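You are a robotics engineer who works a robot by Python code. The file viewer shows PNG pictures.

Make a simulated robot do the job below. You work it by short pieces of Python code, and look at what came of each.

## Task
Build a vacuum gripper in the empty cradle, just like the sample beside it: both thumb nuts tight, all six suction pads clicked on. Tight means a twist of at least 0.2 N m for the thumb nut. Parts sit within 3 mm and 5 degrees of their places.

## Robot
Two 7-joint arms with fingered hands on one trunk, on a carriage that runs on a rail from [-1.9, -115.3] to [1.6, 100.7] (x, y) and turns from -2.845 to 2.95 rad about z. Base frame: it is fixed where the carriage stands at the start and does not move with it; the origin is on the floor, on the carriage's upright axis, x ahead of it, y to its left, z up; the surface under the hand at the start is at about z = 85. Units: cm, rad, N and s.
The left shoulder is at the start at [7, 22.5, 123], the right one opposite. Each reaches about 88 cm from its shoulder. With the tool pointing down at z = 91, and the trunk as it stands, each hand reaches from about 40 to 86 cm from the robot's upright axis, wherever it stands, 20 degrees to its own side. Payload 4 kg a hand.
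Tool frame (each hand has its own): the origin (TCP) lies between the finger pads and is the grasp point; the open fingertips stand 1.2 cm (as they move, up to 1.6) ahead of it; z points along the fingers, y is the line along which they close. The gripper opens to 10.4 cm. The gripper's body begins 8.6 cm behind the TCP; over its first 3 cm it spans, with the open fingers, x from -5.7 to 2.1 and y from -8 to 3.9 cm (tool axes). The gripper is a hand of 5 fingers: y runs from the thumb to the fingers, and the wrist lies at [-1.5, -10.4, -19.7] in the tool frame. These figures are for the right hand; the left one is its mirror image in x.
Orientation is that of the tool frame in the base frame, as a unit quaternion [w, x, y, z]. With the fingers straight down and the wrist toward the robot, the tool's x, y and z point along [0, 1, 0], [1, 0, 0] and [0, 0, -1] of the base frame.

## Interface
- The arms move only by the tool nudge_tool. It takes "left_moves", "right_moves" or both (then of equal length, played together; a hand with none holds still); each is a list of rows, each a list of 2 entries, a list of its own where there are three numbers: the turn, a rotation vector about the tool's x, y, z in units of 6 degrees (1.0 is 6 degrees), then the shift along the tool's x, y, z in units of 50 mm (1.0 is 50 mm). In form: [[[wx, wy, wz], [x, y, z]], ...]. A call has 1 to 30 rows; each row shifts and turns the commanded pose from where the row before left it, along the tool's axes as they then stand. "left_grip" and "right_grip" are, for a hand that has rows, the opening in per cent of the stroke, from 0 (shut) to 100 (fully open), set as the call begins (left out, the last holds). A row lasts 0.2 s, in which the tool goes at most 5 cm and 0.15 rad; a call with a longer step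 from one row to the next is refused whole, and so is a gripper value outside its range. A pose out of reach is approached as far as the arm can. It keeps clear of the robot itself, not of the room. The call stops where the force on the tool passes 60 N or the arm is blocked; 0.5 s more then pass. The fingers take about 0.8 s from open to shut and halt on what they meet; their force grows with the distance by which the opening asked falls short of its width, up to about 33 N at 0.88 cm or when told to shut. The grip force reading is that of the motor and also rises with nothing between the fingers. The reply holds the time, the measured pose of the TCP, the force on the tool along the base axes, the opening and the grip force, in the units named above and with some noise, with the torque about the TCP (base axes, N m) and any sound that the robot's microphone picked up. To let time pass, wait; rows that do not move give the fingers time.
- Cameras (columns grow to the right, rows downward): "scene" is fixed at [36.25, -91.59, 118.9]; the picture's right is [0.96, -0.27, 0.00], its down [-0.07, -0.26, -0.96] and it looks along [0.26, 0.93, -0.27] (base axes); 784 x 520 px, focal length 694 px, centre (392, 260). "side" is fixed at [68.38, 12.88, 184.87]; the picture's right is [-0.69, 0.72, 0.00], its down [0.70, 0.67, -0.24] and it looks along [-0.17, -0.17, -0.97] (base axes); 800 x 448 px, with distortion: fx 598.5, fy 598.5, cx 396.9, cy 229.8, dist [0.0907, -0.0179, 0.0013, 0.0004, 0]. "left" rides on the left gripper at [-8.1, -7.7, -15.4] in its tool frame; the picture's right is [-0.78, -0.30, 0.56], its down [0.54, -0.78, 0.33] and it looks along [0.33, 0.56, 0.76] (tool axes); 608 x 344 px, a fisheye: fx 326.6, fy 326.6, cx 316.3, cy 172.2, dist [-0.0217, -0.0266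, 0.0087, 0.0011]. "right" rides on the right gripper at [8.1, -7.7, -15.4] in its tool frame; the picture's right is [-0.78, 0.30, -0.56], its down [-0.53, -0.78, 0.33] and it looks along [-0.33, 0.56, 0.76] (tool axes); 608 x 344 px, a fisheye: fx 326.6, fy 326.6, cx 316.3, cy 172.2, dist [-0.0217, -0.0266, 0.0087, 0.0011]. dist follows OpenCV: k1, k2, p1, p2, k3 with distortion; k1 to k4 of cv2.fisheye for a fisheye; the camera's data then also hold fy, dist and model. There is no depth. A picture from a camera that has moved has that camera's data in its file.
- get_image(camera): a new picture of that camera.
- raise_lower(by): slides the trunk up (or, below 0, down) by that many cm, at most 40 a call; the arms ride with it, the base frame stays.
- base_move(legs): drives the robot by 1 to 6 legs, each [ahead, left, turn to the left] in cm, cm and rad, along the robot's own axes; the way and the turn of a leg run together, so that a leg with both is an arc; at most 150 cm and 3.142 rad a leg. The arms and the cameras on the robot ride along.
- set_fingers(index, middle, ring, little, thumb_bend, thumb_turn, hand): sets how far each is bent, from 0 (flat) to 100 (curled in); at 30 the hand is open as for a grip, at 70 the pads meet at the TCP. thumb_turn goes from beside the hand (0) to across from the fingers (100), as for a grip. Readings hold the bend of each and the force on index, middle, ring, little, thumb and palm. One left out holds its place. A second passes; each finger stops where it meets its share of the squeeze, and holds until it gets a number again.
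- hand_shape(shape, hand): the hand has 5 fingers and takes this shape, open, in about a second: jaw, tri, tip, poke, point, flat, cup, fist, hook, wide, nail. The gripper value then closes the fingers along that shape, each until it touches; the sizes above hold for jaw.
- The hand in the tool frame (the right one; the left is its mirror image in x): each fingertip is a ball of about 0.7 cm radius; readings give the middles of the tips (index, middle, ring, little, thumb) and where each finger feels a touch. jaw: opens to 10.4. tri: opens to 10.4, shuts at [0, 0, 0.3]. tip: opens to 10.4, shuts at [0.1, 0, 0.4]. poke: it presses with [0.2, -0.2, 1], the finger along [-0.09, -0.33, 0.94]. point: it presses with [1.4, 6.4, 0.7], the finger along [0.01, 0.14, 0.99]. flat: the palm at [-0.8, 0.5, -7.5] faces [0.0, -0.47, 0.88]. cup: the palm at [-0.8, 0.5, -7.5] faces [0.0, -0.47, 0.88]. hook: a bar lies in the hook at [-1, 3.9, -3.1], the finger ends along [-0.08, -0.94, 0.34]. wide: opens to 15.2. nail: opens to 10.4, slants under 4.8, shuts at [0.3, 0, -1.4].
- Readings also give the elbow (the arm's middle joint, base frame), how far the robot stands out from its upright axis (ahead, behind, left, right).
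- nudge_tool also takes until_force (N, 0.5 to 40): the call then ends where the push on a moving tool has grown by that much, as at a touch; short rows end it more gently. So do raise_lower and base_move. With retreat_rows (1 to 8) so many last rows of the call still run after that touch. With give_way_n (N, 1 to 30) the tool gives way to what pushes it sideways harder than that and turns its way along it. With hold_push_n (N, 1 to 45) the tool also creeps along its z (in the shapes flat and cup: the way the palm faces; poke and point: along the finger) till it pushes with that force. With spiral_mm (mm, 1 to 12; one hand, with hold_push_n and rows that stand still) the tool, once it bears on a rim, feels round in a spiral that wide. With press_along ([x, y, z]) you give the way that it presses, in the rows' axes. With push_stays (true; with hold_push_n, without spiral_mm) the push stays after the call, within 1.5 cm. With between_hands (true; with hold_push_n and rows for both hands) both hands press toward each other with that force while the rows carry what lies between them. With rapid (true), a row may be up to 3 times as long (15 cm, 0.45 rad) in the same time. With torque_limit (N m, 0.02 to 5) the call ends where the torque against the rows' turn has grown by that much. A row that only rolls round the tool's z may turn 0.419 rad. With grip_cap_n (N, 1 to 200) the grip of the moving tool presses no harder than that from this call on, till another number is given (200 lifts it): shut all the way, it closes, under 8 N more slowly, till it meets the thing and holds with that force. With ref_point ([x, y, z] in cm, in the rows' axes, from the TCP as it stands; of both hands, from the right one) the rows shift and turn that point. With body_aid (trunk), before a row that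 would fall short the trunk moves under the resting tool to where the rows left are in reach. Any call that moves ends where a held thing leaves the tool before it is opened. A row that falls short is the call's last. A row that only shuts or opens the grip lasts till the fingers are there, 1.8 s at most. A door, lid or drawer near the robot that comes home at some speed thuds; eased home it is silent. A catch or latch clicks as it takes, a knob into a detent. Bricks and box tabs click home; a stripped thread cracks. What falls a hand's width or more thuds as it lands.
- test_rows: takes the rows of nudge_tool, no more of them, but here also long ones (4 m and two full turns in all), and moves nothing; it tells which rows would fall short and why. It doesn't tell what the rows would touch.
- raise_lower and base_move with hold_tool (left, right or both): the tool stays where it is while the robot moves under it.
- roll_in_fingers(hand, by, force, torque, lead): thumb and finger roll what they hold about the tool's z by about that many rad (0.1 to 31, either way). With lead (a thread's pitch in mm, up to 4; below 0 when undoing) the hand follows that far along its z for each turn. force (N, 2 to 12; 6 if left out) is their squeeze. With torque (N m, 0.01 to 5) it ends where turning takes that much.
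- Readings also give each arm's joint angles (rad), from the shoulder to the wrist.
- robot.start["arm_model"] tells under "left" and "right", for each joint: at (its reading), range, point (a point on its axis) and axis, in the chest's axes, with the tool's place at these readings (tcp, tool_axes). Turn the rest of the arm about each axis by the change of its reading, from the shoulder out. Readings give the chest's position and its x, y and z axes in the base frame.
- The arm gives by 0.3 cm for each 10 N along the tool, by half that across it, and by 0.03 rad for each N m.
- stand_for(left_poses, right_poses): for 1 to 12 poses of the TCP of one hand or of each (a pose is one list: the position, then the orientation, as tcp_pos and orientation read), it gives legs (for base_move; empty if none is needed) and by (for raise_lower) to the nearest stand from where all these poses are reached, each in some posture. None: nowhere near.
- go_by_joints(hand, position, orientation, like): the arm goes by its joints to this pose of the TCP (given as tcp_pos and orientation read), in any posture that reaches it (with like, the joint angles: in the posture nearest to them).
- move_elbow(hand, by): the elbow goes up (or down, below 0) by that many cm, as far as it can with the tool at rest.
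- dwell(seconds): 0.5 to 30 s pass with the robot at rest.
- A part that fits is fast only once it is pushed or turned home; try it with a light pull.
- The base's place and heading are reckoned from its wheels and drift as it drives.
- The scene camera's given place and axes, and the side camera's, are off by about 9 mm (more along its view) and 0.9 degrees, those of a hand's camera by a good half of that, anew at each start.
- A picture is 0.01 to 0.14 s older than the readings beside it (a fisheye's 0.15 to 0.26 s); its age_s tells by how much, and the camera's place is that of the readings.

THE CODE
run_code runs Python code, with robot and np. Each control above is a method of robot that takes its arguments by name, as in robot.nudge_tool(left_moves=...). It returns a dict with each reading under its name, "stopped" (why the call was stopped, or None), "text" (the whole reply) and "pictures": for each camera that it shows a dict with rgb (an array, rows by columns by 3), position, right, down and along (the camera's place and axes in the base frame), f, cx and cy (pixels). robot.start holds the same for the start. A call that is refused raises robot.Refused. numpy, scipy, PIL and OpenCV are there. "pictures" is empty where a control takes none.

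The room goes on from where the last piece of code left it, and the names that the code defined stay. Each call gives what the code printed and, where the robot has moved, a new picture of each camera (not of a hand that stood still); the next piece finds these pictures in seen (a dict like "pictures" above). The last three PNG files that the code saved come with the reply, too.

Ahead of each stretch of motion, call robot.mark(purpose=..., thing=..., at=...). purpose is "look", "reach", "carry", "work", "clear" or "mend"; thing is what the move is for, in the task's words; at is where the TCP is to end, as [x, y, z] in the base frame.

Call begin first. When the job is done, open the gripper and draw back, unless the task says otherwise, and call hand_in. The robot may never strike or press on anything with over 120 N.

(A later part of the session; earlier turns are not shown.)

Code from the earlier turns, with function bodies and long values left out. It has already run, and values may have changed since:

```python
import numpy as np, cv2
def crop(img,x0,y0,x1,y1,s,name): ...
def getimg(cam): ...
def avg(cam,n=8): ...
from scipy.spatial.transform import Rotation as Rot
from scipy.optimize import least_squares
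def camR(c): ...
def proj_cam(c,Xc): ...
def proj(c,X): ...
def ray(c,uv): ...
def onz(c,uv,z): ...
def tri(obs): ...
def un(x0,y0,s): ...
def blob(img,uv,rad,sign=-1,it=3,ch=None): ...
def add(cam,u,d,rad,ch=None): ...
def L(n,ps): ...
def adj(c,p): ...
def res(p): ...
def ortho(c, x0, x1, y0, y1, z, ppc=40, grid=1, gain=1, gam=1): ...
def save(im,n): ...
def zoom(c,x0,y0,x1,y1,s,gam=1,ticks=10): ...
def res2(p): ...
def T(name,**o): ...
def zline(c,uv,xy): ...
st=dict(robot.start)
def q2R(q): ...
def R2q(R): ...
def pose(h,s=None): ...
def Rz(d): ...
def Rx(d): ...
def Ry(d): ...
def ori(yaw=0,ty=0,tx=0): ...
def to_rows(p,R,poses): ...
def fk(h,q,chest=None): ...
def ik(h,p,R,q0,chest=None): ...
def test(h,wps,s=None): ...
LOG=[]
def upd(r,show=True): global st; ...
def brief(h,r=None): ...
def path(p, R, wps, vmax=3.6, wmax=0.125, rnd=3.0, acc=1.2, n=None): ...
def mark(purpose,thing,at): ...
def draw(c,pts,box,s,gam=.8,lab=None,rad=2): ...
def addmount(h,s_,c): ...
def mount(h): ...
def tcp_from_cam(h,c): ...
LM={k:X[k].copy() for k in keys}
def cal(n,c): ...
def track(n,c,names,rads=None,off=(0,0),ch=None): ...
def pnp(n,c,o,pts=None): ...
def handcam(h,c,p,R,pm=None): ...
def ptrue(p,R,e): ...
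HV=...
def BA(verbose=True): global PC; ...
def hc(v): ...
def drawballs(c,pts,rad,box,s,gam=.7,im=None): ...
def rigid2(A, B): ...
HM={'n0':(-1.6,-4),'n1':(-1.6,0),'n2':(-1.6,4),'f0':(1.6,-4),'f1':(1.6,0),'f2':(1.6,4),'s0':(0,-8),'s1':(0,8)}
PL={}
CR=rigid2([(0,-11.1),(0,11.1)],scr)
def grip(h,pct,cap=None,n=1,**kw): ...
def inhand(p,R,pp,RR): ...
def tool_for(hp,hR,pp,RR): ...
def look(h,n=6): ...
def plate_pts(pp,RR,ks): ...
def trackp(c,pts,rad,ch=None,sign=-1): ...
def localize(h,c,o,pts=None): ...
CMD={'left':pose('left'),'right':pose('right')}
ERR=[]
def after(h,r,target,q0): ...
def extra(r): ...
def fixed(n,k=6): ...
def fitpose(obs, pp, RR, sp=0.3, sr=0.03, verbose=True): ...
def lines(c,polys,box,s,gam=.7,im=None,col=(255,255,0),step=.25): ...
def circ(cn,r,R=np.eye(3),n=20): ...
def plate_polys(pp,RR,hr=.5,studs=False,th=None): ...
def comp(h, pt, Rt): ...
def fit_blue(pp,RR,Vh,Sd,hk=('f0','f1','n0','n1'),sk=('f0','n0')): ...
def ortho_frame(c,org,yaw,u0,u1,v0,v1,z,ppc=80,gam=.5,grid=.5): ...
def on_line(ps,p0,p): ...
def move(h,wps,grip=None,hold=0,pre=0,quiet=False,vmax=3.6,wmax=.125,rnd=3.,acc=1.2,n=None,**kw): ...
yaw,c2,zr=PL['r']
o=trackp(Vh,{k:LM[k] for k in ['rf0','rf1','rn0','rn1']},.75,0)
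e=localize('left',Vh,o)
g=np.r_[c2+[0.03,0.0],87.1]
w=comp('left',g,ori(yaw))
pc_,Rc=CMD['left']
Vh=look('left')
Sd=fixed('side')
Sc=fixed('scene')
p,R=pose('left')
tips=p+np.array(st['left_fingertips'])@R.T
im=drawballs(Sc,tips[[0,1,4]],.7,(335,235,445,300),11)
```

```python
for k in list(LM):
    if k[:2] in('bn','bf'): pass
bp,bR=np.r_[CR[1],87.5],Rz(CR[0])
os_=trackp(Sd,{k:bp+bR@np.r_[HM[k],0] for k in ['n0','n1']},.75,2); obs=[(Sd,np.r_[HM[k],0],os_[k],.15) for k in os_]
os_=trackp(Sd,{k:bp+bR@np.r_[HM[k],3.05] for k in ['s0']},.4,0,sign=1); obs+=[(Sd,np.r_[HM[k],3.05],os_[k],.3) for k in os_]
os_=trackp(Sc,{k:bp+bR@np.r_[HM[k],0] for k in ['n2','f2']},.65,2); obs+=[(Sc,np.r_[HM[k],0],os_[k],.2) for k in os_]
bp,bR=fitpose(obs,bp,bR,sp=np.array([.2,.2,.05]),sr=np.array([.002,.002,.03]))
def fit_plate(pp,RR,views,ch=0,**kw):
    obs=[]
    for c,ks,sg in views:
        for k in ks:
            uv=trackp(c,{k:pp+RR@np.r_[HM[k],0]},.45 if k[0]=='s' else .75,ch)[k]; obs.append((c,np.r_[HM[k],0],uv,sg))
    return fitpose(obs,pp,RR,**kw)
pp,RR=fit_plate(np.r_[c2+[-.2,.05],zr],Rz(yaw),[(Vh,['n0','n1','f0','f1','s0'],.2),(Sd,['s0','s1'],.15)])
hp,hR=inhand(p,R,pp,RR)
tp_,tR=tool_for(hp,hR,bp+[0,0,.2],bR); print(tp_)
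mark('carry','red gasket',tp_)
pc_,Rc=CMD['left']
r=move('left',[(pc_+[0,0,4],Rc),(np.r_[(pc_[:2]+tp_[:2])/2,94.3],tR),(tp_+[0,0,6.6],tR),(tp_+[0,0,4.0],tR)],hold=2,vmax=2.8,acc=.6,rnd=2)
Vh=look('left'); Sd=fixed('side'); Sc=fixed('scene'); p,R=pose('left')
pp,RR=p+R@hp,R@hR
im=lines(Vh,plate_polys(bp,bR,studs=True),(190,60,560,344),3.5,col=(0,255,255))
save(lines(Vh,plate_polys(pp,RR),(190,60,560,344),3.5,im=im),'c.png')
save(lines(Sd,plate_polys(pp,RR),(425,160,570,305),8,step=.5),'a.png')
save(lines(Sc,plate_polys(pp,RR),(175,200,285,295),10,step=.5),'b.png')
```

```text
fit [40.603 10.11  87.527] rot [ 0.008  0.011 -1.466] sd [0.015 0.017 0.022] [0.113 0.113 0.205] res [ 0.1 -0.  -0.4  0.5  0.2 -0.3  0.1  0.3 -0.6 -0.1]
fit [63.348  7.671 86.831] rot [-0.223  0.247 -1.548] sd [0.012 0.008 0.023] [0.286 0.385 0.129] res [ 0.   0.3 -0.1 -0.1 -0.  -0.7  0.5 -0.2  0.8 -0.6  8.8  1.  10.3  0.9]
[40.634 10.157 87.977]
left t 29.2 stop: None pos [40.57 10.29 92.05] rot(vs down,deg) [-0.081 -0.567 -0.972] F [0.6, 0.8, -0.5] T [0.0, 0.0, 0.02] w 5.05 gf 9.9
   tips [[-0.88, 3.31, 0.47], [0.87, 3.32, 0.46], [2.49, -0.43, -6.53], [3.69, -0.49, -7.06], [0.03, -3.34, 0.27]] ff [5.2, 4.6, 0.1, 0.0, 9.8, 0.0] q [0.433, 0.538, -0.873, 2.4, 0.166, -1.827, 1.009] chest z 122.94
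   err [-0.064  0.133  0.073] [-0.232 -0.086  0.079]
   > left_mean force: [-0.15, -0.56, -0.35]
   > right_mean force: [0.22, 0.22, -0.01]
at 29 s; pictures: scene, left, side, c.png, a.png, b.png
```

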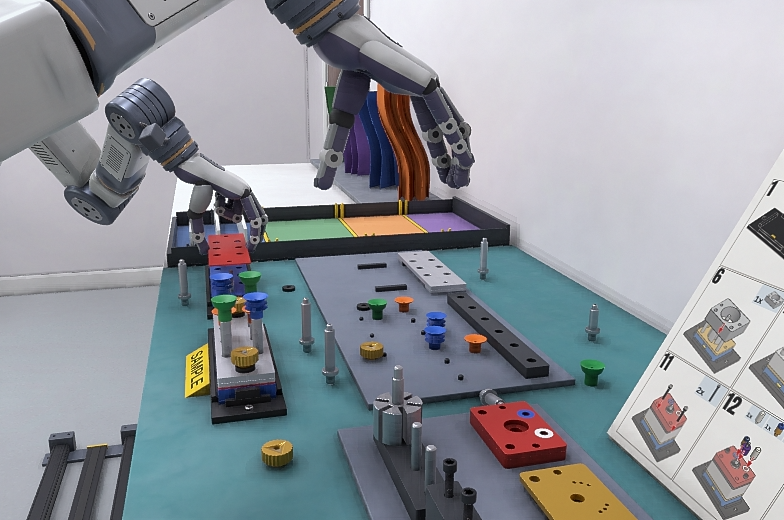

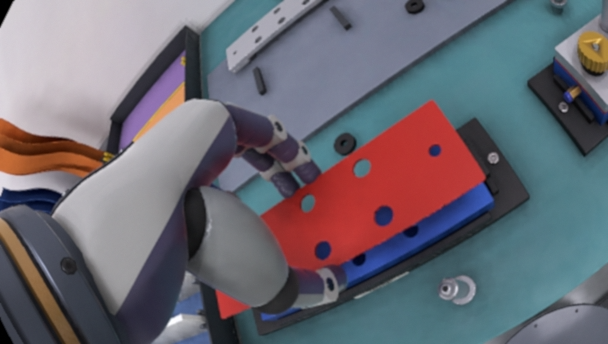

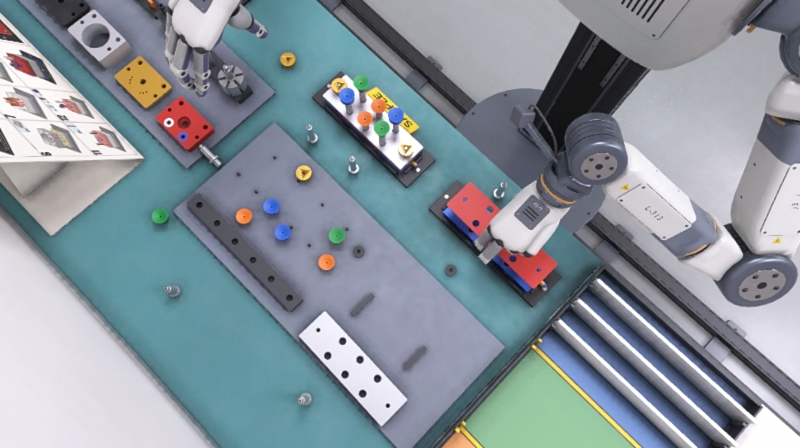

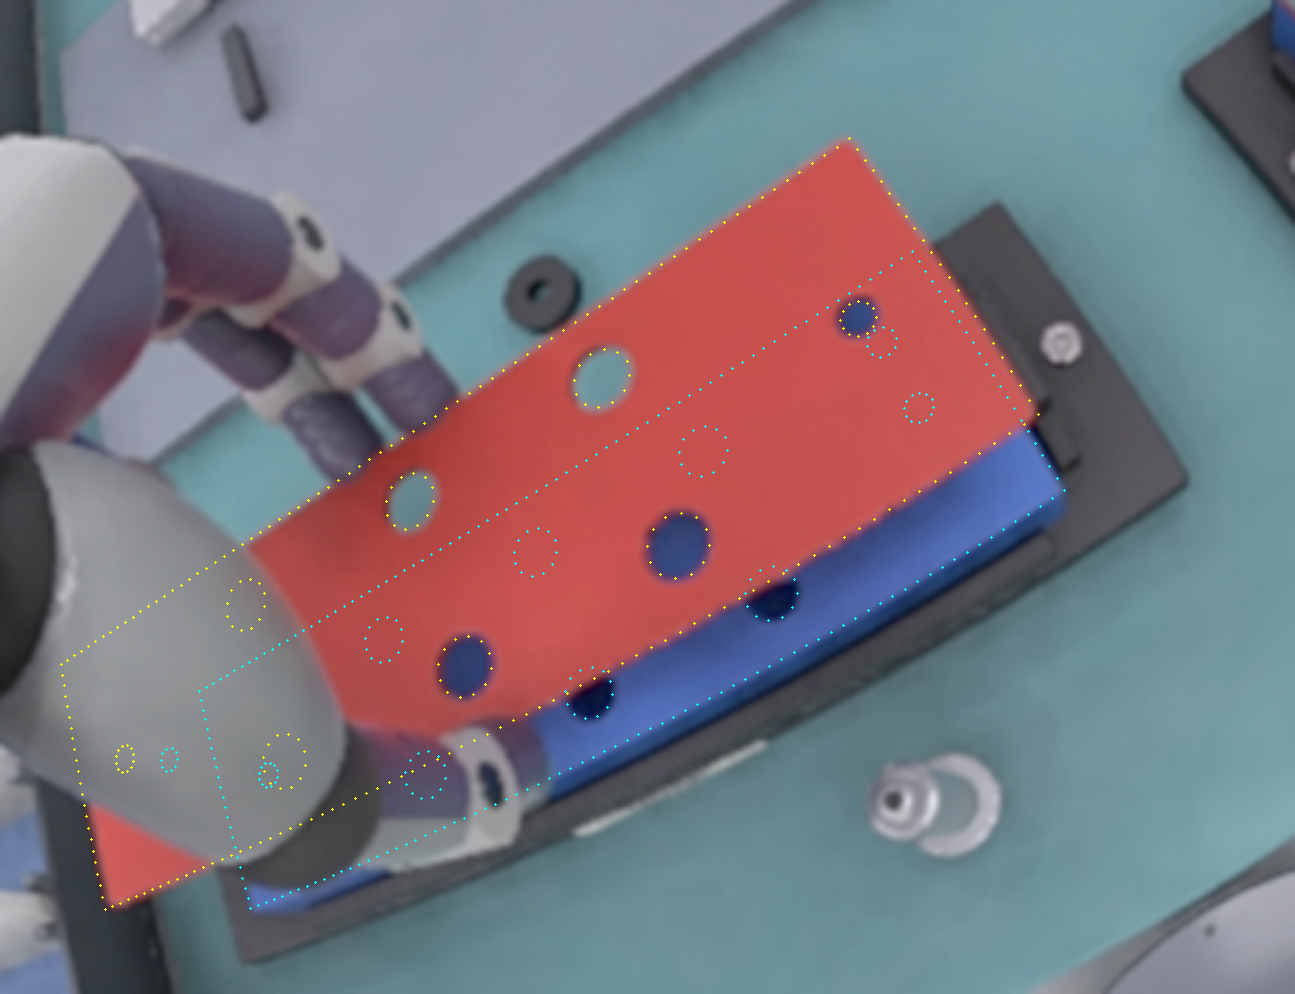

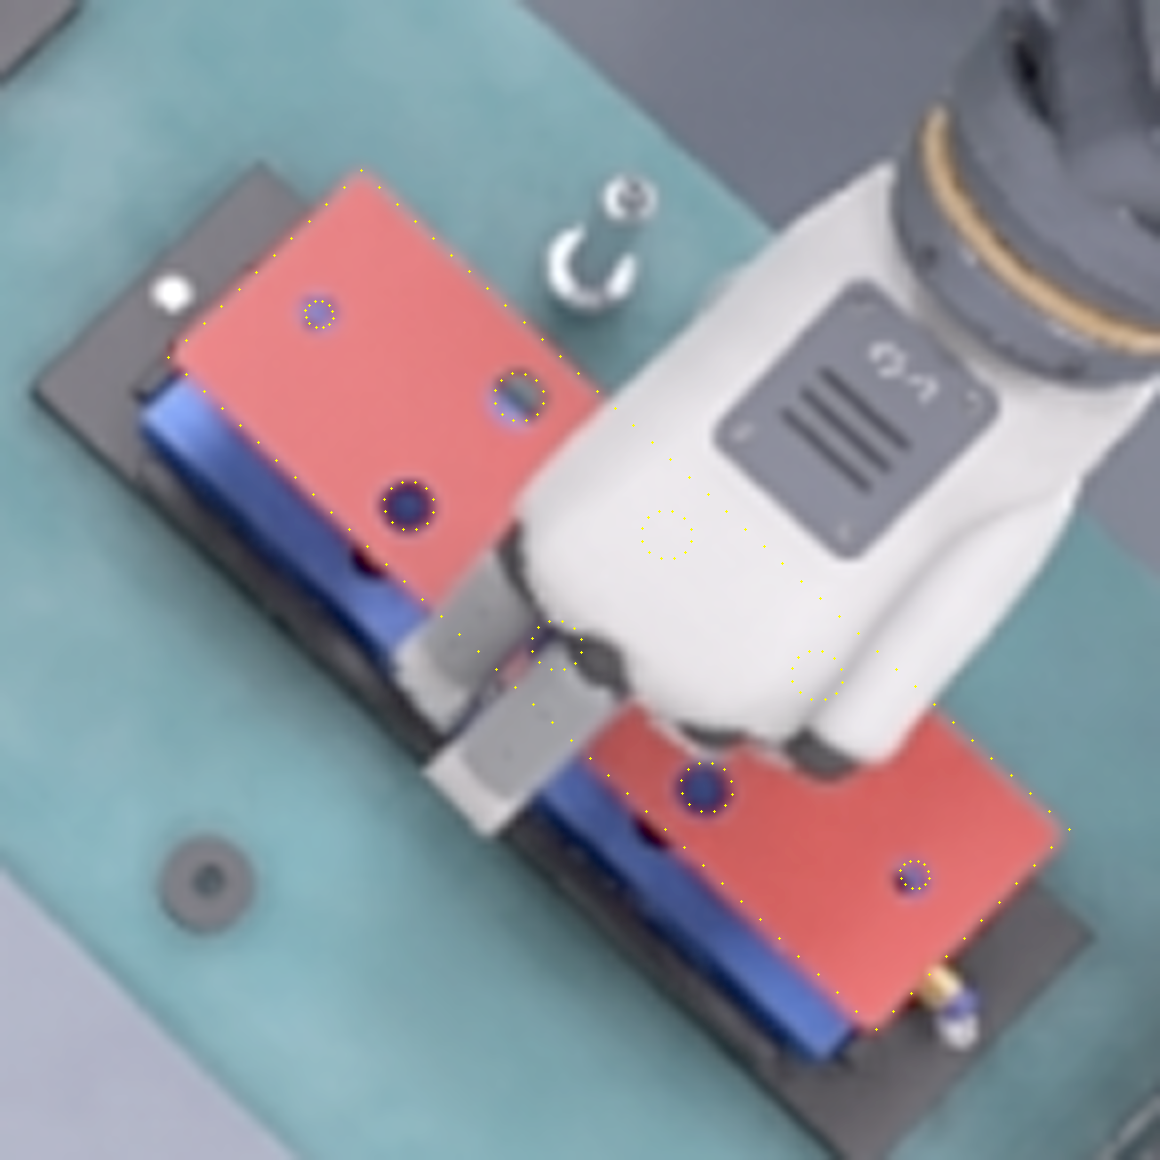

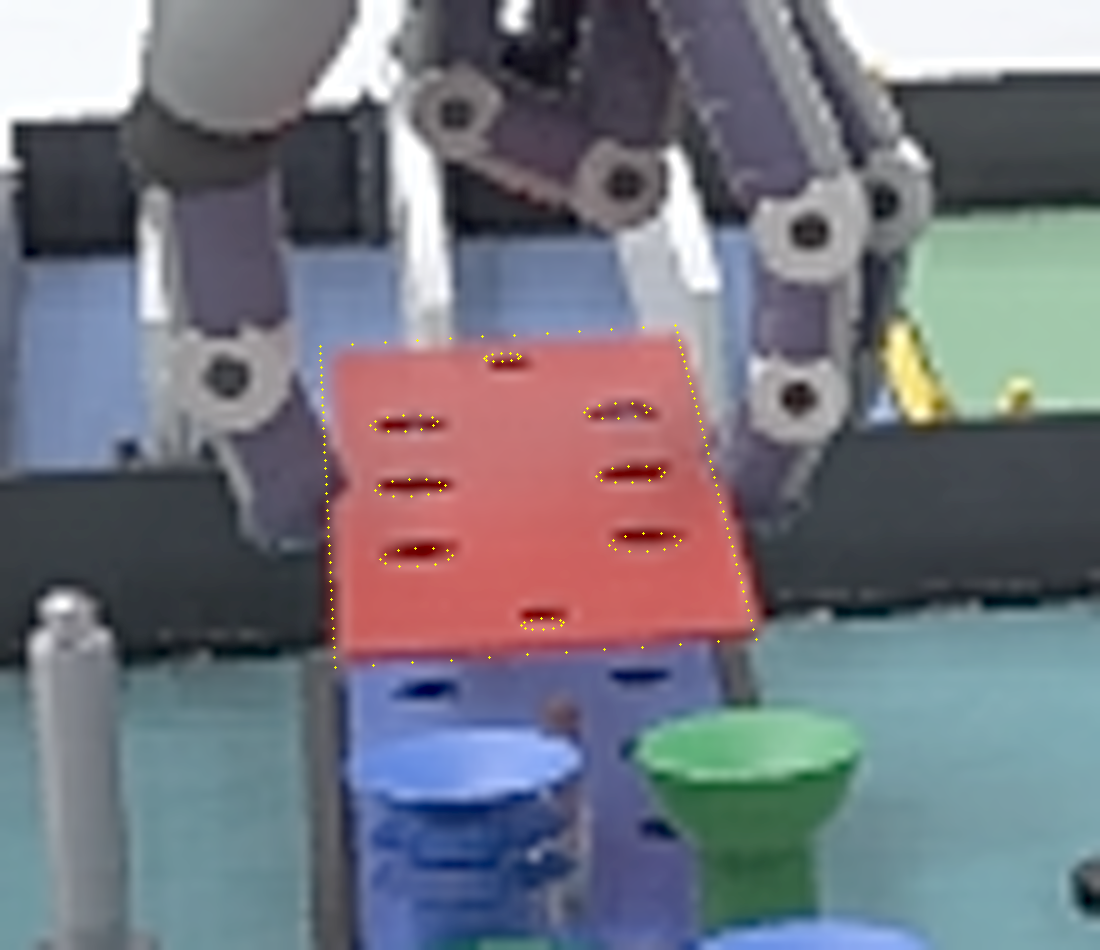

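```python
def feat(img,kind):
    g=img.astype(np.float32); s=g.sum(2)+30
    if kind=='red': return (g[...,0]-(g[...,1]+g[...,2])/2)
    if kind=='blue': return (g[...,2]-(g[...,0]+g[...,1])/2)
    if kind=='lum': return g.mean(2)
    if kind=='dark': return 255-g.mean(2)
    if kind=='green': return g[...,1]-(g[...,0]+g[...,2])/2
    if kind=='orange': return g[...,0]-g[...,2]
def samp(f,uv): 
    uv=np.asarray(uv,np.float32); sh=uv.shape[:-1]; u=uv.reshape(1,-1,2) if uv.ndim==2 else uv
    return cv2.remap(f,np.ascontiguousarray(u[...,0]),np.ascontiguousarray(u[...,1]),cv2.INTER_CUBIC,borderMode=cv2.BORDER_REPLICATE).reshape(sh)
def ring(cx,cy,z,r,inward,n=14):
    t=np.linspace(0,2*np.pi,n,endpoint=False); d=np.c_[np.cos(t),np.sin(t),0*t]
    return np.array([cx,cy,z])+r*d,np.c_[-d[:,1],d[:,0],0*t],(-d if inward else d)
def seg(a,b,out,step=.6):
    a=np.array(a,float);b=np.array(b,float);n=max(2,int(np.linalg.norm(b-a)/step)); t=(np.arange(n)+.5)[:,None]/n
    return a+(b-a)*t,np.tile((b-a)/np.linalg.norm(b-a),(n,1)),np.tile(np.array(out,float),(n,1))
def cat(l): return [np.concatenate([x[i] for x in l]) for i in range(3)]
def find_edges(c,f,E,pp,RR,w=3,minc=25):
    Pm,Tm,Om=E; Pw=pp+Pm@RR.T; uv=proj(c,Pw); t=proj(c,Pw+.02*Tm@RR.T)-uv; o=proj(c,Pw+.02*Om@RR.T)-uv
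    n=np.c_[t[:,1],-t[:,0]]; n/=np.linalg.norm(n,axis=1)[:,None]; n*=np.sign((n*o).sum(1))[:,None]
    ds=np.arange(-w-1,w+1.01,.125); pr=samp(f,uv[:,None,:]+ds[None,:,None]*n[:,None,:]); g=-(pr[:,8:]-pr[:,:-8]); dd=ds[4:-4]
    g=cv2.GaussianBlur(g,(9,1),2); i=g.argmax(1); ok=(g.max(1)>minc*.4)&(i>2)&(i<len(dd)-3)
    wt=np.clip(g-.6*g.max(1,keepdims=True),0,None)*(np.abs(dd[None]-dd[i][:,None])<1.6); d=(wt*dd).sum(1)/(wt.sum(1)+1e-9)
    H,W=f.shape; ok&=(uv[:,0]>3)&(uv[:,0]<W-4)&(uv[:,1]>3)&(uv[:,1]<H-4)
    return Pm[ok],(uv+d[:,None]*n)[ok],n[ok]
def edgefit(views,pp,RR,sp=.3,sr=.03,extra_obs=(),w=3,verbose=True):
    # views: (cam, feature kind, edge set, sigma px); a bias per view takes up blur growth
    fs=[feat(v[0]['rgb'],v[1]) for v in views]; p0,R0=pp.copy(),RR.copy(); x=np.zeros(6+len(views))
    for it in range(3):
        pp=p0+x[:3]; RR=Rot.from_rotvec(x[3:6]).as_matrix()@R0
        D=[find_edges(v[0],f,v[2],pp,RR,w if it==0 else 1.6) for v,f in zip(views,fs)]
        def fn(x,parts=False):
            p_=p0+x[:3]; R_=Rot.from_rotvec(x[3:6]).as_matrix()@R0
            r=[(((proj(v[0],p_+d[0]@R_.T)-d[1])*d[2]).sum(1)+x[6+j])/v[3] if len(d[0]) else np.zeros(0) for j,(v,d) in enumerate(zip(views,D))]
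            if parts: return r
            return np.concatenate(r+[(proj(c,p_+R_@np.array(m))[0]-uv)/s for c,m,uv,s in extra_obs]+[x[:3]/sp,x[3:6]/sr,x[6:]/.3])
        s=least_squares(fn,x,loss='cauchy',f_scale=1.5); x=s.x
    pp=p0+x[:3]; RR=Rot.from_rotvec(x[3:6]).as_matrix()@R0
    if verbose:
        sd=np.sqrt(np.diag(np.linalg.inv(s.jac.T@s.jac))); rp=fn(x,True)
        print('edgefit',pp,'rot',np.degrees(Rot.from_matrix(RR).as_rotvec()),'sd',sd[:3],np.degrees(sd[3:6]),'n',[len(a) for a in rp],'mad px',[round(float(np.median(np.abs(a))*v[3]),2) for a,v in zip(rp,views)],'bias',x[6:])
    return pp,RR
def outline(z_n=0,z_f=0,z_0=0,z_1=0,sides='nf01',yr=(-9.4,9.4)):
    l=[]
    if 'n' in sides: l.append(seg([-2.8,yr[0],z_n],[-2.8,yr[1],z_n],[-1,0,0]))
    if 'f' in sides: l.append(seg([2.8,yr[0],z_f],[2.8,yr[1],z_f],[1,0,0]))
    if '0' in sides: l.append(seg([-2.7,-9.5,z_0],[2.7,-9.5,z_0],[0,-1,0]))
    if '1' in sides: l.append(seg([-2.7,9.5,z_1],[2.7,9.5,z_1],[0,1,0]))
    return l
def holes(ks,r=.52,rs=.31,z=0): return [ring(*HM[k],z,rs if k[0]=='s' else r,True) for k in ks]
gv=lambda Vh,Sd,Sc:[(Vh,'red',cat(outline(-.15,0,0,0,'nf0',(-9.4,-2))+outline(-.15,0,0,0,'n',(6.5,9.4))+holes(['n0','n1','f0','f1','s0'],z=-.08)),.4),
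   (Sd,'red',cat(outline(0,-.15,0,0,'nf01',(-9.4,-3))+outline(0,-.15,0,0,'nf',(6.5,9.4))+holes(['n0','f0','f2','s0','s1'],z=-.08)),.3),
   (Sc,'red',cat(outline(0,0,-.2,0,'nf01')),.4)]
pp,RR=edgefit(gv(Vh,Sd,Sc),pp,RR)
print('gasket stud holes',plate_pts(pp,RR,['s0','s1'])); print('studs',plate_pts(bp,bR,['s0','s1']))
print('screw in hand view',onz(Vh,blob(Vh['rgb'],proj(Vh,LM['scr0'])[0],8,sign=1),86.2),LM['scr0'])
save(ortho_frame(Vh,bp,np.degrees(Rot.from_matrix(bR).as_rotvec()[2]),-4,1,-11,11,87.5,60),'a.png')
save(ortho_frame(Sd,bp,np.degrees(Rot.from_matrix(bR).as_rotvec()[2]),-1,4,-11,11,87.5,60),'b.png')
for e in ERR: print(e['h'],e['dp'],np.degrees(e['dr']),e['q']-e['q0'])
```

```text
edgefit [40.582 10.242 91.785] rot [-0.909 -0.2   -1.644] sd [0.005 0.004 0.009] [0.086 0.199 0.044] n [107, 116, 80] mad px [0.21, 0.13, 0.41] bias [ 0.007  0.168 -0.088]
gasket stud holes [array([40.353,  2.246, 91.911]), array([40.812, 18.238, 91.658])]
studs [array([40.398,  2.112, 87.526]), array([40.807, 18.107, 87.528])]
screw in hand view [40.373 -1.011 86.2  ] [40.425 -1.003 86.214]
left [ 0.01  0.1  -0.07] [-0.002 -0.324 -0.252] [-0.045  0.003 -0.017 -0.035 -0.047  0.075  0.016]
left [0.069 0.124 0.09 ] [-0.082 -0.242 -0.151] [-0.236  0.183 -0.051  0.528 -0.114 -0.227  0.152]
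left [ 0.009 -0.027  0.27 ] [-0.164 -0.16   0.113] [ 0.441 -0.292  0.108 -0.77   0.216  0.211 -0.286]
left [0.169 0.207 0.35 ] [-0.331 -0.645  0.227] [-0.051 -0.005 -0.02  -0.047 -0.042  0.086  0.01 ]
left [-0.081  0.177  0.31 ] [-0.247 -0.403  0.145] [-0.001 -0.002 -0.001  0.002  0.    -0.005  0.002]
left [-0.064  0.133  0.073] [-0.232 -0.086  0.079] [-0.304  0.252 -0.053  0.878 -0.106 -0.459  0.25 ]
at 29 s; pictures: a.png, b.png
```

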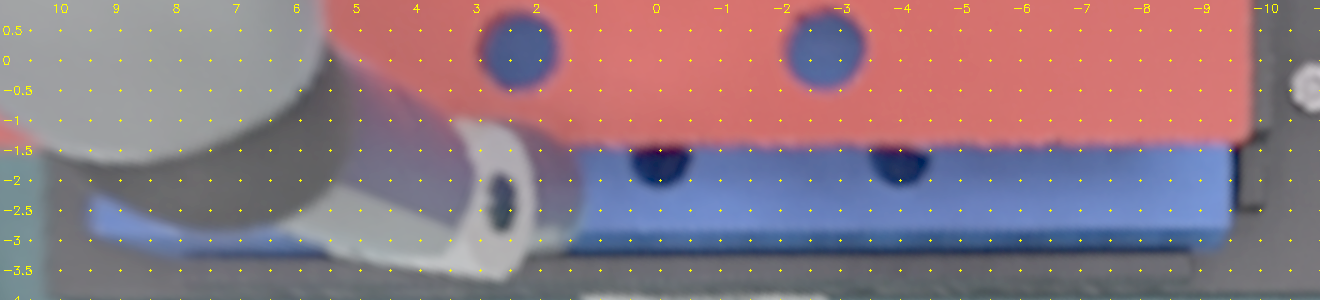

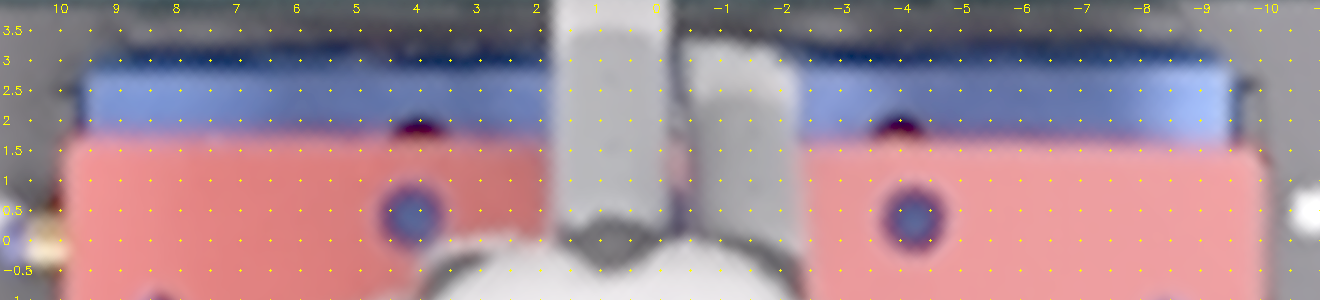

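```python
def jac(h,q):
    p,R,_=fk(h,q); J=np.zeros((6,7))
    for i in range(7):
        d=np.zeros(7); d[i]=1e-5; p2,R2,_=fk(h,np.array(q)+d); J[:3,i]=(p2-p)/1e-5; J[3:,i]=Rot.from_matrix(R2@R.T).as_rotvec()/1e-5
    return J
for e in ERR:
    J=jac(e['h'],e['q']); n=np.linalg.svd(J)[2][-1]; n*=np.sign(n[2])
    print('dq_err(mrad)',np.round(1e3*np.linalg.pinv(J)@np.r_[e['dp'],e['dr']],1),'null',np.round(n,2),'down dir',np.round(1e3*np.linalg.pinv(J)@[0,0,-1,0,0,0],1))
print(np.round(jac('left',st['left_joint angles']),2))
for l in LOG:
    p,R,_=fk('left',l['left_joint angles'],l['chest position']); p2,R2=pose('left',l); print(l['time_s'],l['left_tcp_pos'],l['chest position'],l['left_joint angles'],p-p2)
```

```text
dq_err(mrad) [-3.5  5.2 -0.7  3.1 -2.3  9.  -1.9] null [-0.41 -0.33  0.57  0.   -0.34 -0.12 -0.52] down dir [-13.    0.8  -7.  -14.9 -11.6  25.    3.8]
dq_err(mrad) [-0.8  6.1  3.2  3.1  2.   6.6 -1.6] null [-0.49 -0.32  0.52  0.   -0.27 -0.07 -0.55] down dir [-16.9   7.3 -10.7 -16.7 -17.9  32.1   5.6]
dq_err(mrad) [ 1.6  0.2  2.3  4.9  0.2 -3.7  2.6] null [-0.35 -0.32  0.6   0.   -0.41 -0.15 -0.47] down dir [-13.2   0.2  -5.9 -11.7  -9.2  22.6   2.9]
dq_err(mrad) [-1.1  6.3  5.2  9.2 -2.4  4.5  4. ] null [-0.35 -0.32  0.61  0.   -0.39 -0.13 -0.48] down dir [-11.6  -1.2  -5.5 -15.2  -9.1  23.5   3.1]
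dq_err(mrad) [-3.6  7.6  4.1 15.9 -0.9 -2.2  4.3] null [-0.35 -0.32  0.61  0.   -0.39 -0.13 -0.48] down dir [-11.6  -1.2  -5.6 -15.2  -9.1  23.6   3.1]
dq_err(mrad) [-3.9  5.6  4.9  5.8  2.5  3.2  2.2] null [-0.47 -0.34  0.49  0.   -0.32 -0.09 -0.57] down dir [-19.3  10.2 -11.9 -13.7 -19.   33.4   4.9]
[[ 30.97   5.12  25.38 -15.2  -17.03   9.34   1.13]
 [  0.    42.2   15.02 -14.71 -10.17 -18.81  -3.54]
 [ 33.59 -11.08  21.61  26.73  -8.3    6.69   0.92]
 [  0.     0.91  -0.36  -0.56  -0.24  -0.68  -0.61]
 [ -1.     0.    -0.51  -0.55   0.82  -0.52   0.01]
 [ -0.     0.42   0.78  -0.62  -0.52  -0.51   0.79]]
2.4 [55.82, 8.02, 92.07] [0.04, -0.02, 123.04] [0.688, 0.384, -0.819, 1.888, 0.302, -1.618, 0.845] [ 0.007  0.074 -0.003]
2.9 [55.81, 8.03, 92.1] [0.04, 0.0, 123.04] [0.688, 0.384, -0.819, 1.888, 0.302, -1.62, 0.845] [-0.007  0.117 -0.048]
4.2 [56.05, 7.76, 87.34] [0.04, 0.0, 123.02] [0.632, 0.389, -0.866, 1.824, 0.241, -1.503, 0.878] [-0.023  0.056  0.17 ]
5.7 [56.08, 7.89, 87.62] [0.03, 0.0, 123.02] [0.637, 0.391, -0.862, 1.824, 0.255, -1.508, 0.866] [-0.065  0.041  0.068]
6.9 [55.85, 7.91, 89.99] [0.02, -0.04, 122.95] [0.663, 0.386, -0.84, 1.861, 0.279, -1.571, 0.855] [-0.032 -0.002 -0.042]
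8.4 [55.93, 8.0, 87.08] [-0.03, -0.05, 122.95] [0.618, 0.389, -0.857, 1.826, 0.232, -1.496, 0.871] [-0.057 -0.093  0.085]
10.0 [55.92, 8.02, 87.08] [-0.02, 0.01, 122.93] [0.618, 0.389, -0.857, 1.826, 0.234, -1.496, 0.871] [-0.069 -0.081  0.051]
13.5 [40.73, 10.46, 89.07] [0.02, 0.02, 122.92] [0.382, 0.572, -0.908, 2.354, 0.12, -1.723, 1.023] [-0.11  -0.022 -0.169]
15.4 [40.87, 10.28, 87.72] [0.01, 0.02, 122.91] [0.353, 0.583, -0.908, 2.33, 0.101, -1.66, 1.031] [ 0.013  0.049 -0.051]
16.9 [40.66, 10.16, 87.54] [0.01, 0.02, 122.91] [0.349, 0.583, -0.909, 2.334, 0.099, -1.66, 1.031] [0.035 0.1   0.109]
18.1 [40.51, 10.29, 87.65] [-0.02, 0.01, 122.92] [0.346, 0.585, -0.909, 2.337, 0.098, -1.66, 1.033] [ 0.038 -0.002 -0.014]
21.0 [63.64, 7.81, 90.82] [-0.01, -0.14, 123.17] [0.787, 0.293, -0.801, 1.567, 0.314, -1.449, 0.747] [ 0.007 -0.098  0.02 ]
21.9 [63.68, 7.83, 90.85] [-0.01, -0.13, 123.17] [0.789, 0.293, -0.799, 1.567, 0.314, -1.449, 0.747] [ 0.07  -0.075  0.156]
23.9 [63.75, 7.85, 87.15] [-0.05, -0.13, 123.17] [0.738, 0.288, -0.819, 1.52, 0.272, -1.363, 0.757] [-0.121 -0.219  0.055]
25.5 [63.38, 7.72, 87.08] [-0.01, -0.13, 123.17] [0.737, 0.286, -0.82, 1.522, 0.272, -1.368, 0.759] [ 0.135 -0.218  0.086]
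29.2 [40.57, 10.29, 92.05] [0.04, 0.03, 122.94] [0.433, 0.538, -0.873, 2.4, 0.166, -1.827, 1.009] [ 0.06   0.034 -0.077]
at 29 s; pictures: none, as the robot has not moved
```

```python
p,R=pose('left'); hp,hR=inhand(p,R,pp,RR)
def report_plate():
    p,R=pose('left'); a=np.array(plate_pts(p+R@hp,R@hR,['s0','s1']))-np.array(plate_pts(bp,bR,['s0','s1'])); print('holes - studs',a); return a
w=comp('left',*tool_for(hp,hR,np.r_[bp[:2],91.05],bR))
r=move('left',[w],vmax=.2,acc=.1,hold=1)
a=report_plate()
```

```text
left t 30.7 stop: None pos [40.71 10.13 91.24] rot(vs down,deg) [ 0.891 -0.729 -0.972] F [-0.7, -0.1, -0.3] T [0.04, -0.01, -0.01] w 5.05 gf 10.1
   tips [[-0.88, 3.31, 0.47], [0.87, 3.32, 0.46], [2.49, -0.43, -6.53], [3.69, -0.49, -7.06], [0.03, -3.34, 0.27]] ff [5.1, 4.6, 0.0, 0.0, 9.8, 0.0] q [0.429, 0.532, -0.899, 2.384, 0.133, -1.822, 1.009] chest z 122.94
   err [ 0.055  0.109 -0.003] [-0.181 -0.454 -0.097]
holes - studs [[ 0.096 -0.023  3.438]
 [ 0.145 -0.024  3.455]]
at 31 s; pictures: scene, left, side
```

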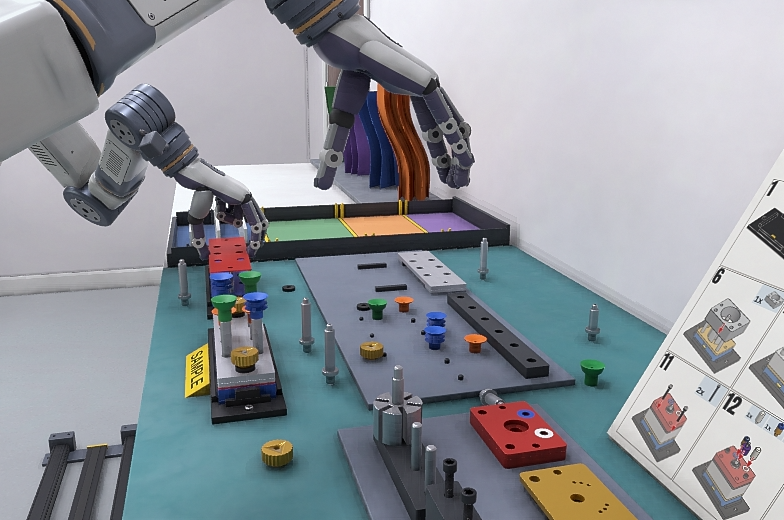

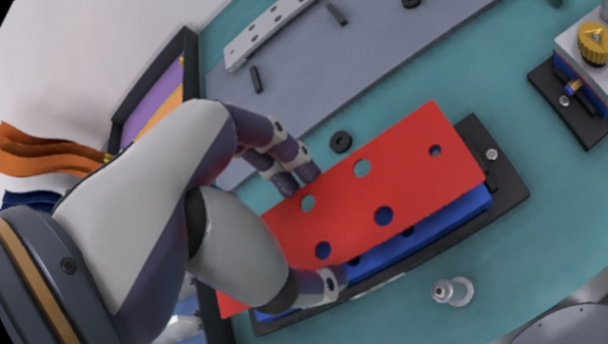

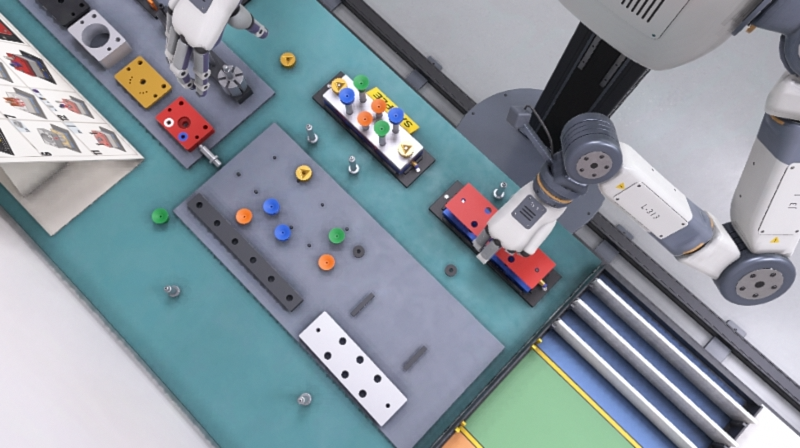

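```python
pc_,Rc=CMD['left']
r=move('left',[(pc_+[-.09,.01,-.2],Rz(.1)@Rc)],vmax=.1,acc=.1,hold=1)
a=report_plate()
Vh=look('left'); Sd=fixed('side'); Sc=fixed('scene')
save(zoom(Sd,445,180,560,295,10,.8),'a.png'); save(zoom(Vh,400,120,470,185,10,.8),'b.png')
p,R=pose('left'); pp,RR=edgefit(gv(Vh,Sd,Sc),p+R@hp,R@hR); print(np.array(plate_pts(pp,RR,['s0','s1']))-np.array(plate_pts(bp,bR,['s0','s1'])))
```

```text
left t 31.6 stop: None pos [40.56 10.1  91.1 ] rot(vs down,deg) [ 0.891 -0.729 -0.972] F [0.0, 0.3, -0.7] T [0.03, 0.02, 0.06] w 5.05 gf 10.0
   tips [[-0.88, 3.31, 0.47], [0.87, 3.32, 0.46], [2.49, -0.43, -6.53], [3.69, -0.49, -7.06], [0.03, -3.34, 0.27]] ff [5.2, 4.6, 0.0, 0.0, 9.7, 0.1] q [0.428, 0.532, -0.899, 2.382, 0.131, -1.817, 1.009] chest z 122.94
   err [-0.005  0.069  0.057] [-0.18  -0.455 -0.197]
holes - studs [[-0.054 -0.053  3.298]
 [-0.005 -0.054  3.315]]
edgefit [40.606 10.065 90.799] rot [ 0.379 -0.796 -1.667] sd [0.006 0.005 0.01 ] [0.102 0.218 0.049] n [107, 116, 70] mad px [0.3, 0.13, 0.61] bias [0.062 0.264 0.21 ]
[[-0.024 -0.044  3.218]
 [ 0.031 -0.046  3.325]]
at 32 s; pictures: scene, side, a.png, b.png
```

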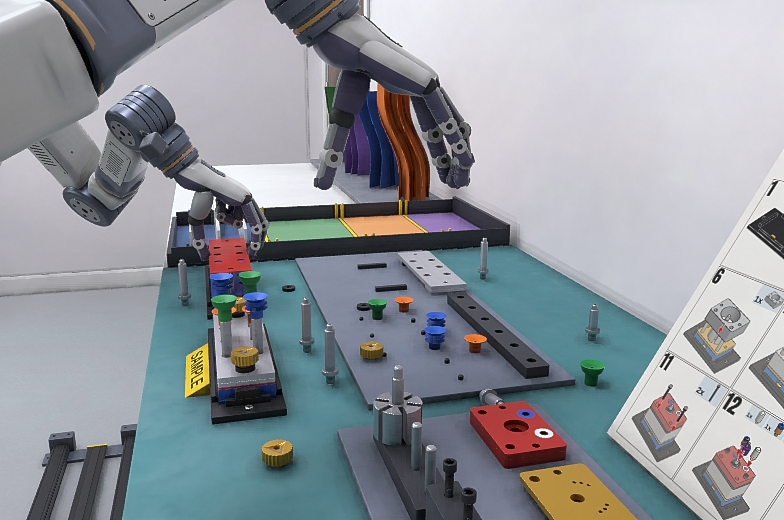

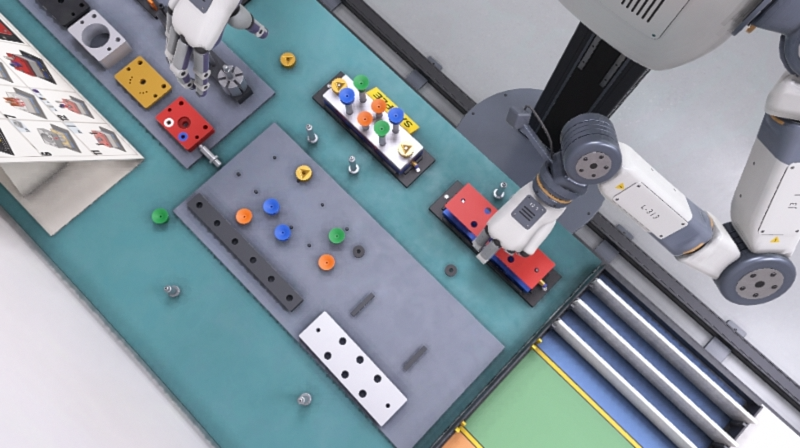

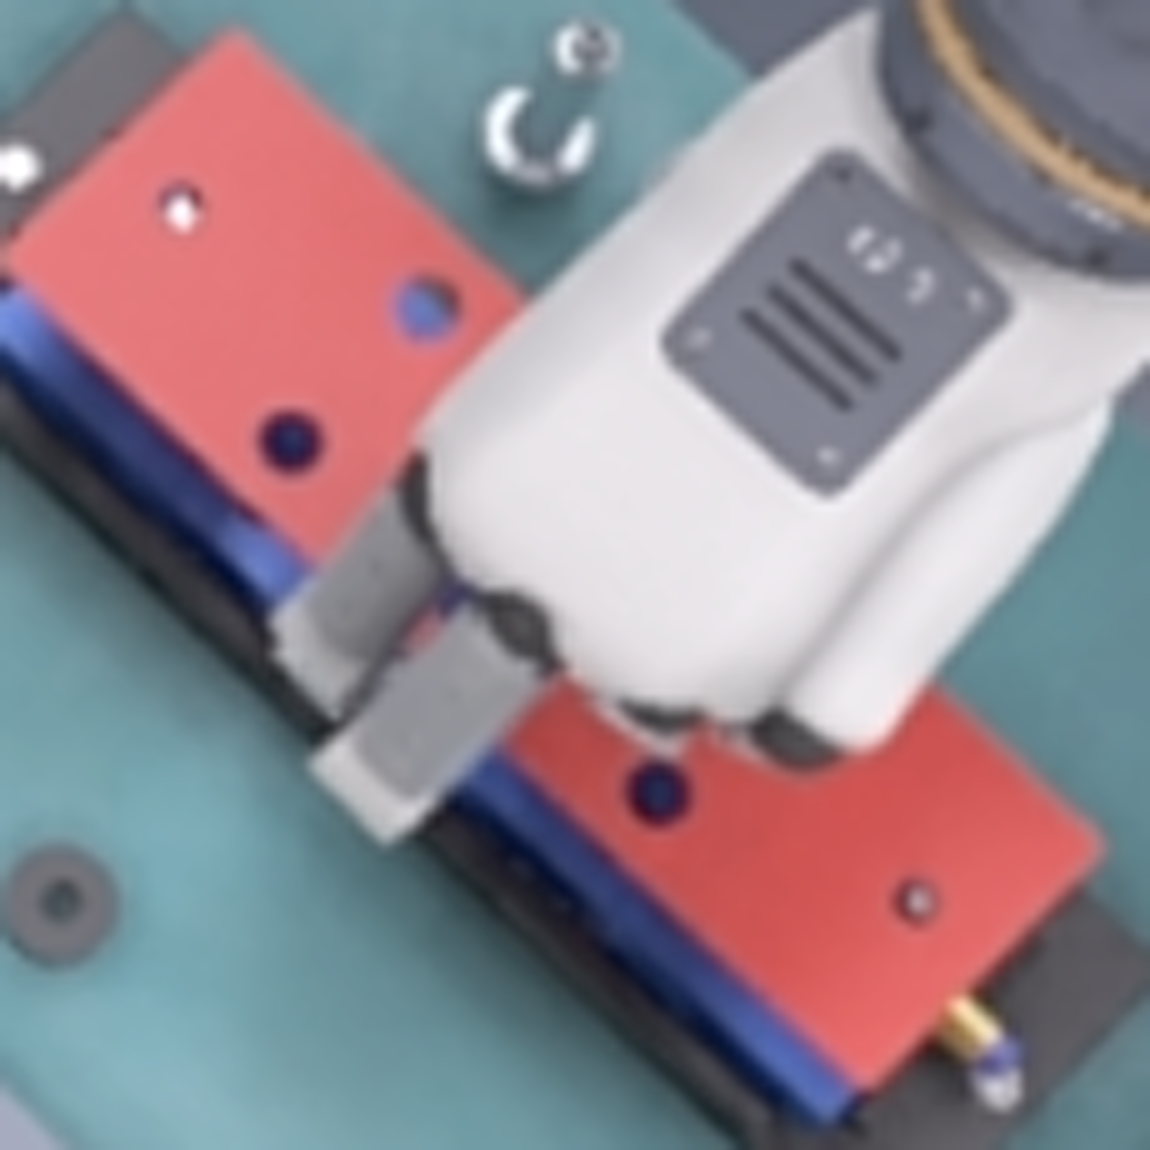

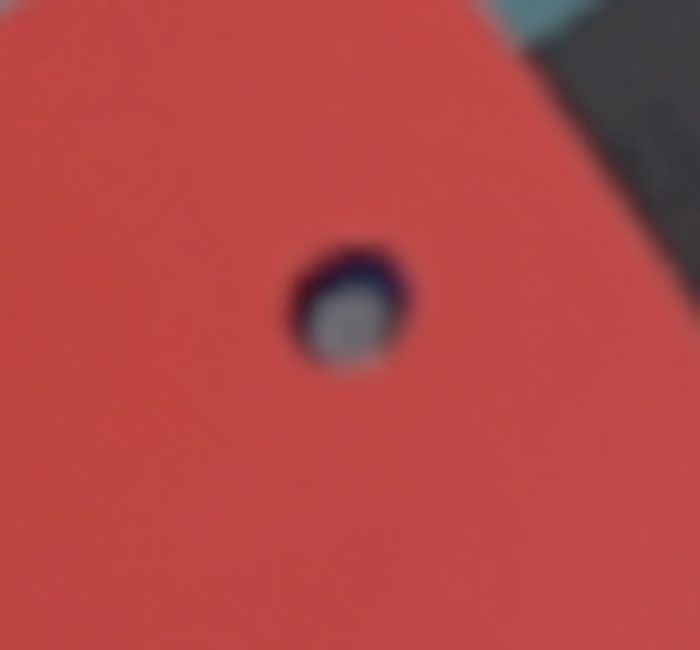

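```python
pc_,Rc=CMD['left']
mark('carry','red gasket',pc_+[0,0,-2.7])
r=move('left',[(pc_+[0,.02,-.4],Rc),(pc_+[0,.02,-2.7],Rc)],vmax=.4,acc=.1,rnd=.1,hold=1,until_force=3)
a=report_plate()
Vh=look('left'); Sd=fixed('side'); Sc=fixed('scene')
save(zoom(Sc,175,210,285,305,10,.8),'a.png')
```

```text
left t 34.3 stop: stopped in row 11 (left hand): the force on the tool changed by as much as was asked; the commanded pose now lies on the row's line, as far along as the tool got pos [40.65 10.09 88.87] rot(vs down,deg) [ 0.972 -0.486 -0.648] F [0.1, 0.9, 1.4] T [0.01, -0.02, -0.03] w 5.06 gf 10.1
   tips [[-0.88, 3.31, 0.47], [0.87, 3.32, 0.46], [2.49, -0.43, -6.53], [3.69, -0.49, -7.06], [0.03, -3.34, 0.27]] ff [5.4, 4.8, 0.0, 0.0, 9.7, 0.0] q [0.386, 0.546, -0.922, 2.344, 0.089, -1.752, 1.021] chest z 122.94
   err [0.085 0.039 0.527] [-0.098 -0.215  0.129]
   > stopped in row 11 (left hand): the force on the tool changed by as much as was asked; the commanded pose now lies on the row's line, as far along as the tool got
holes - studs [[ 0.081 -0.063  1.058]
 [ 0.039 -0.062  1.096]]
at 34 s; pictures: scene, left, side, a.png
```

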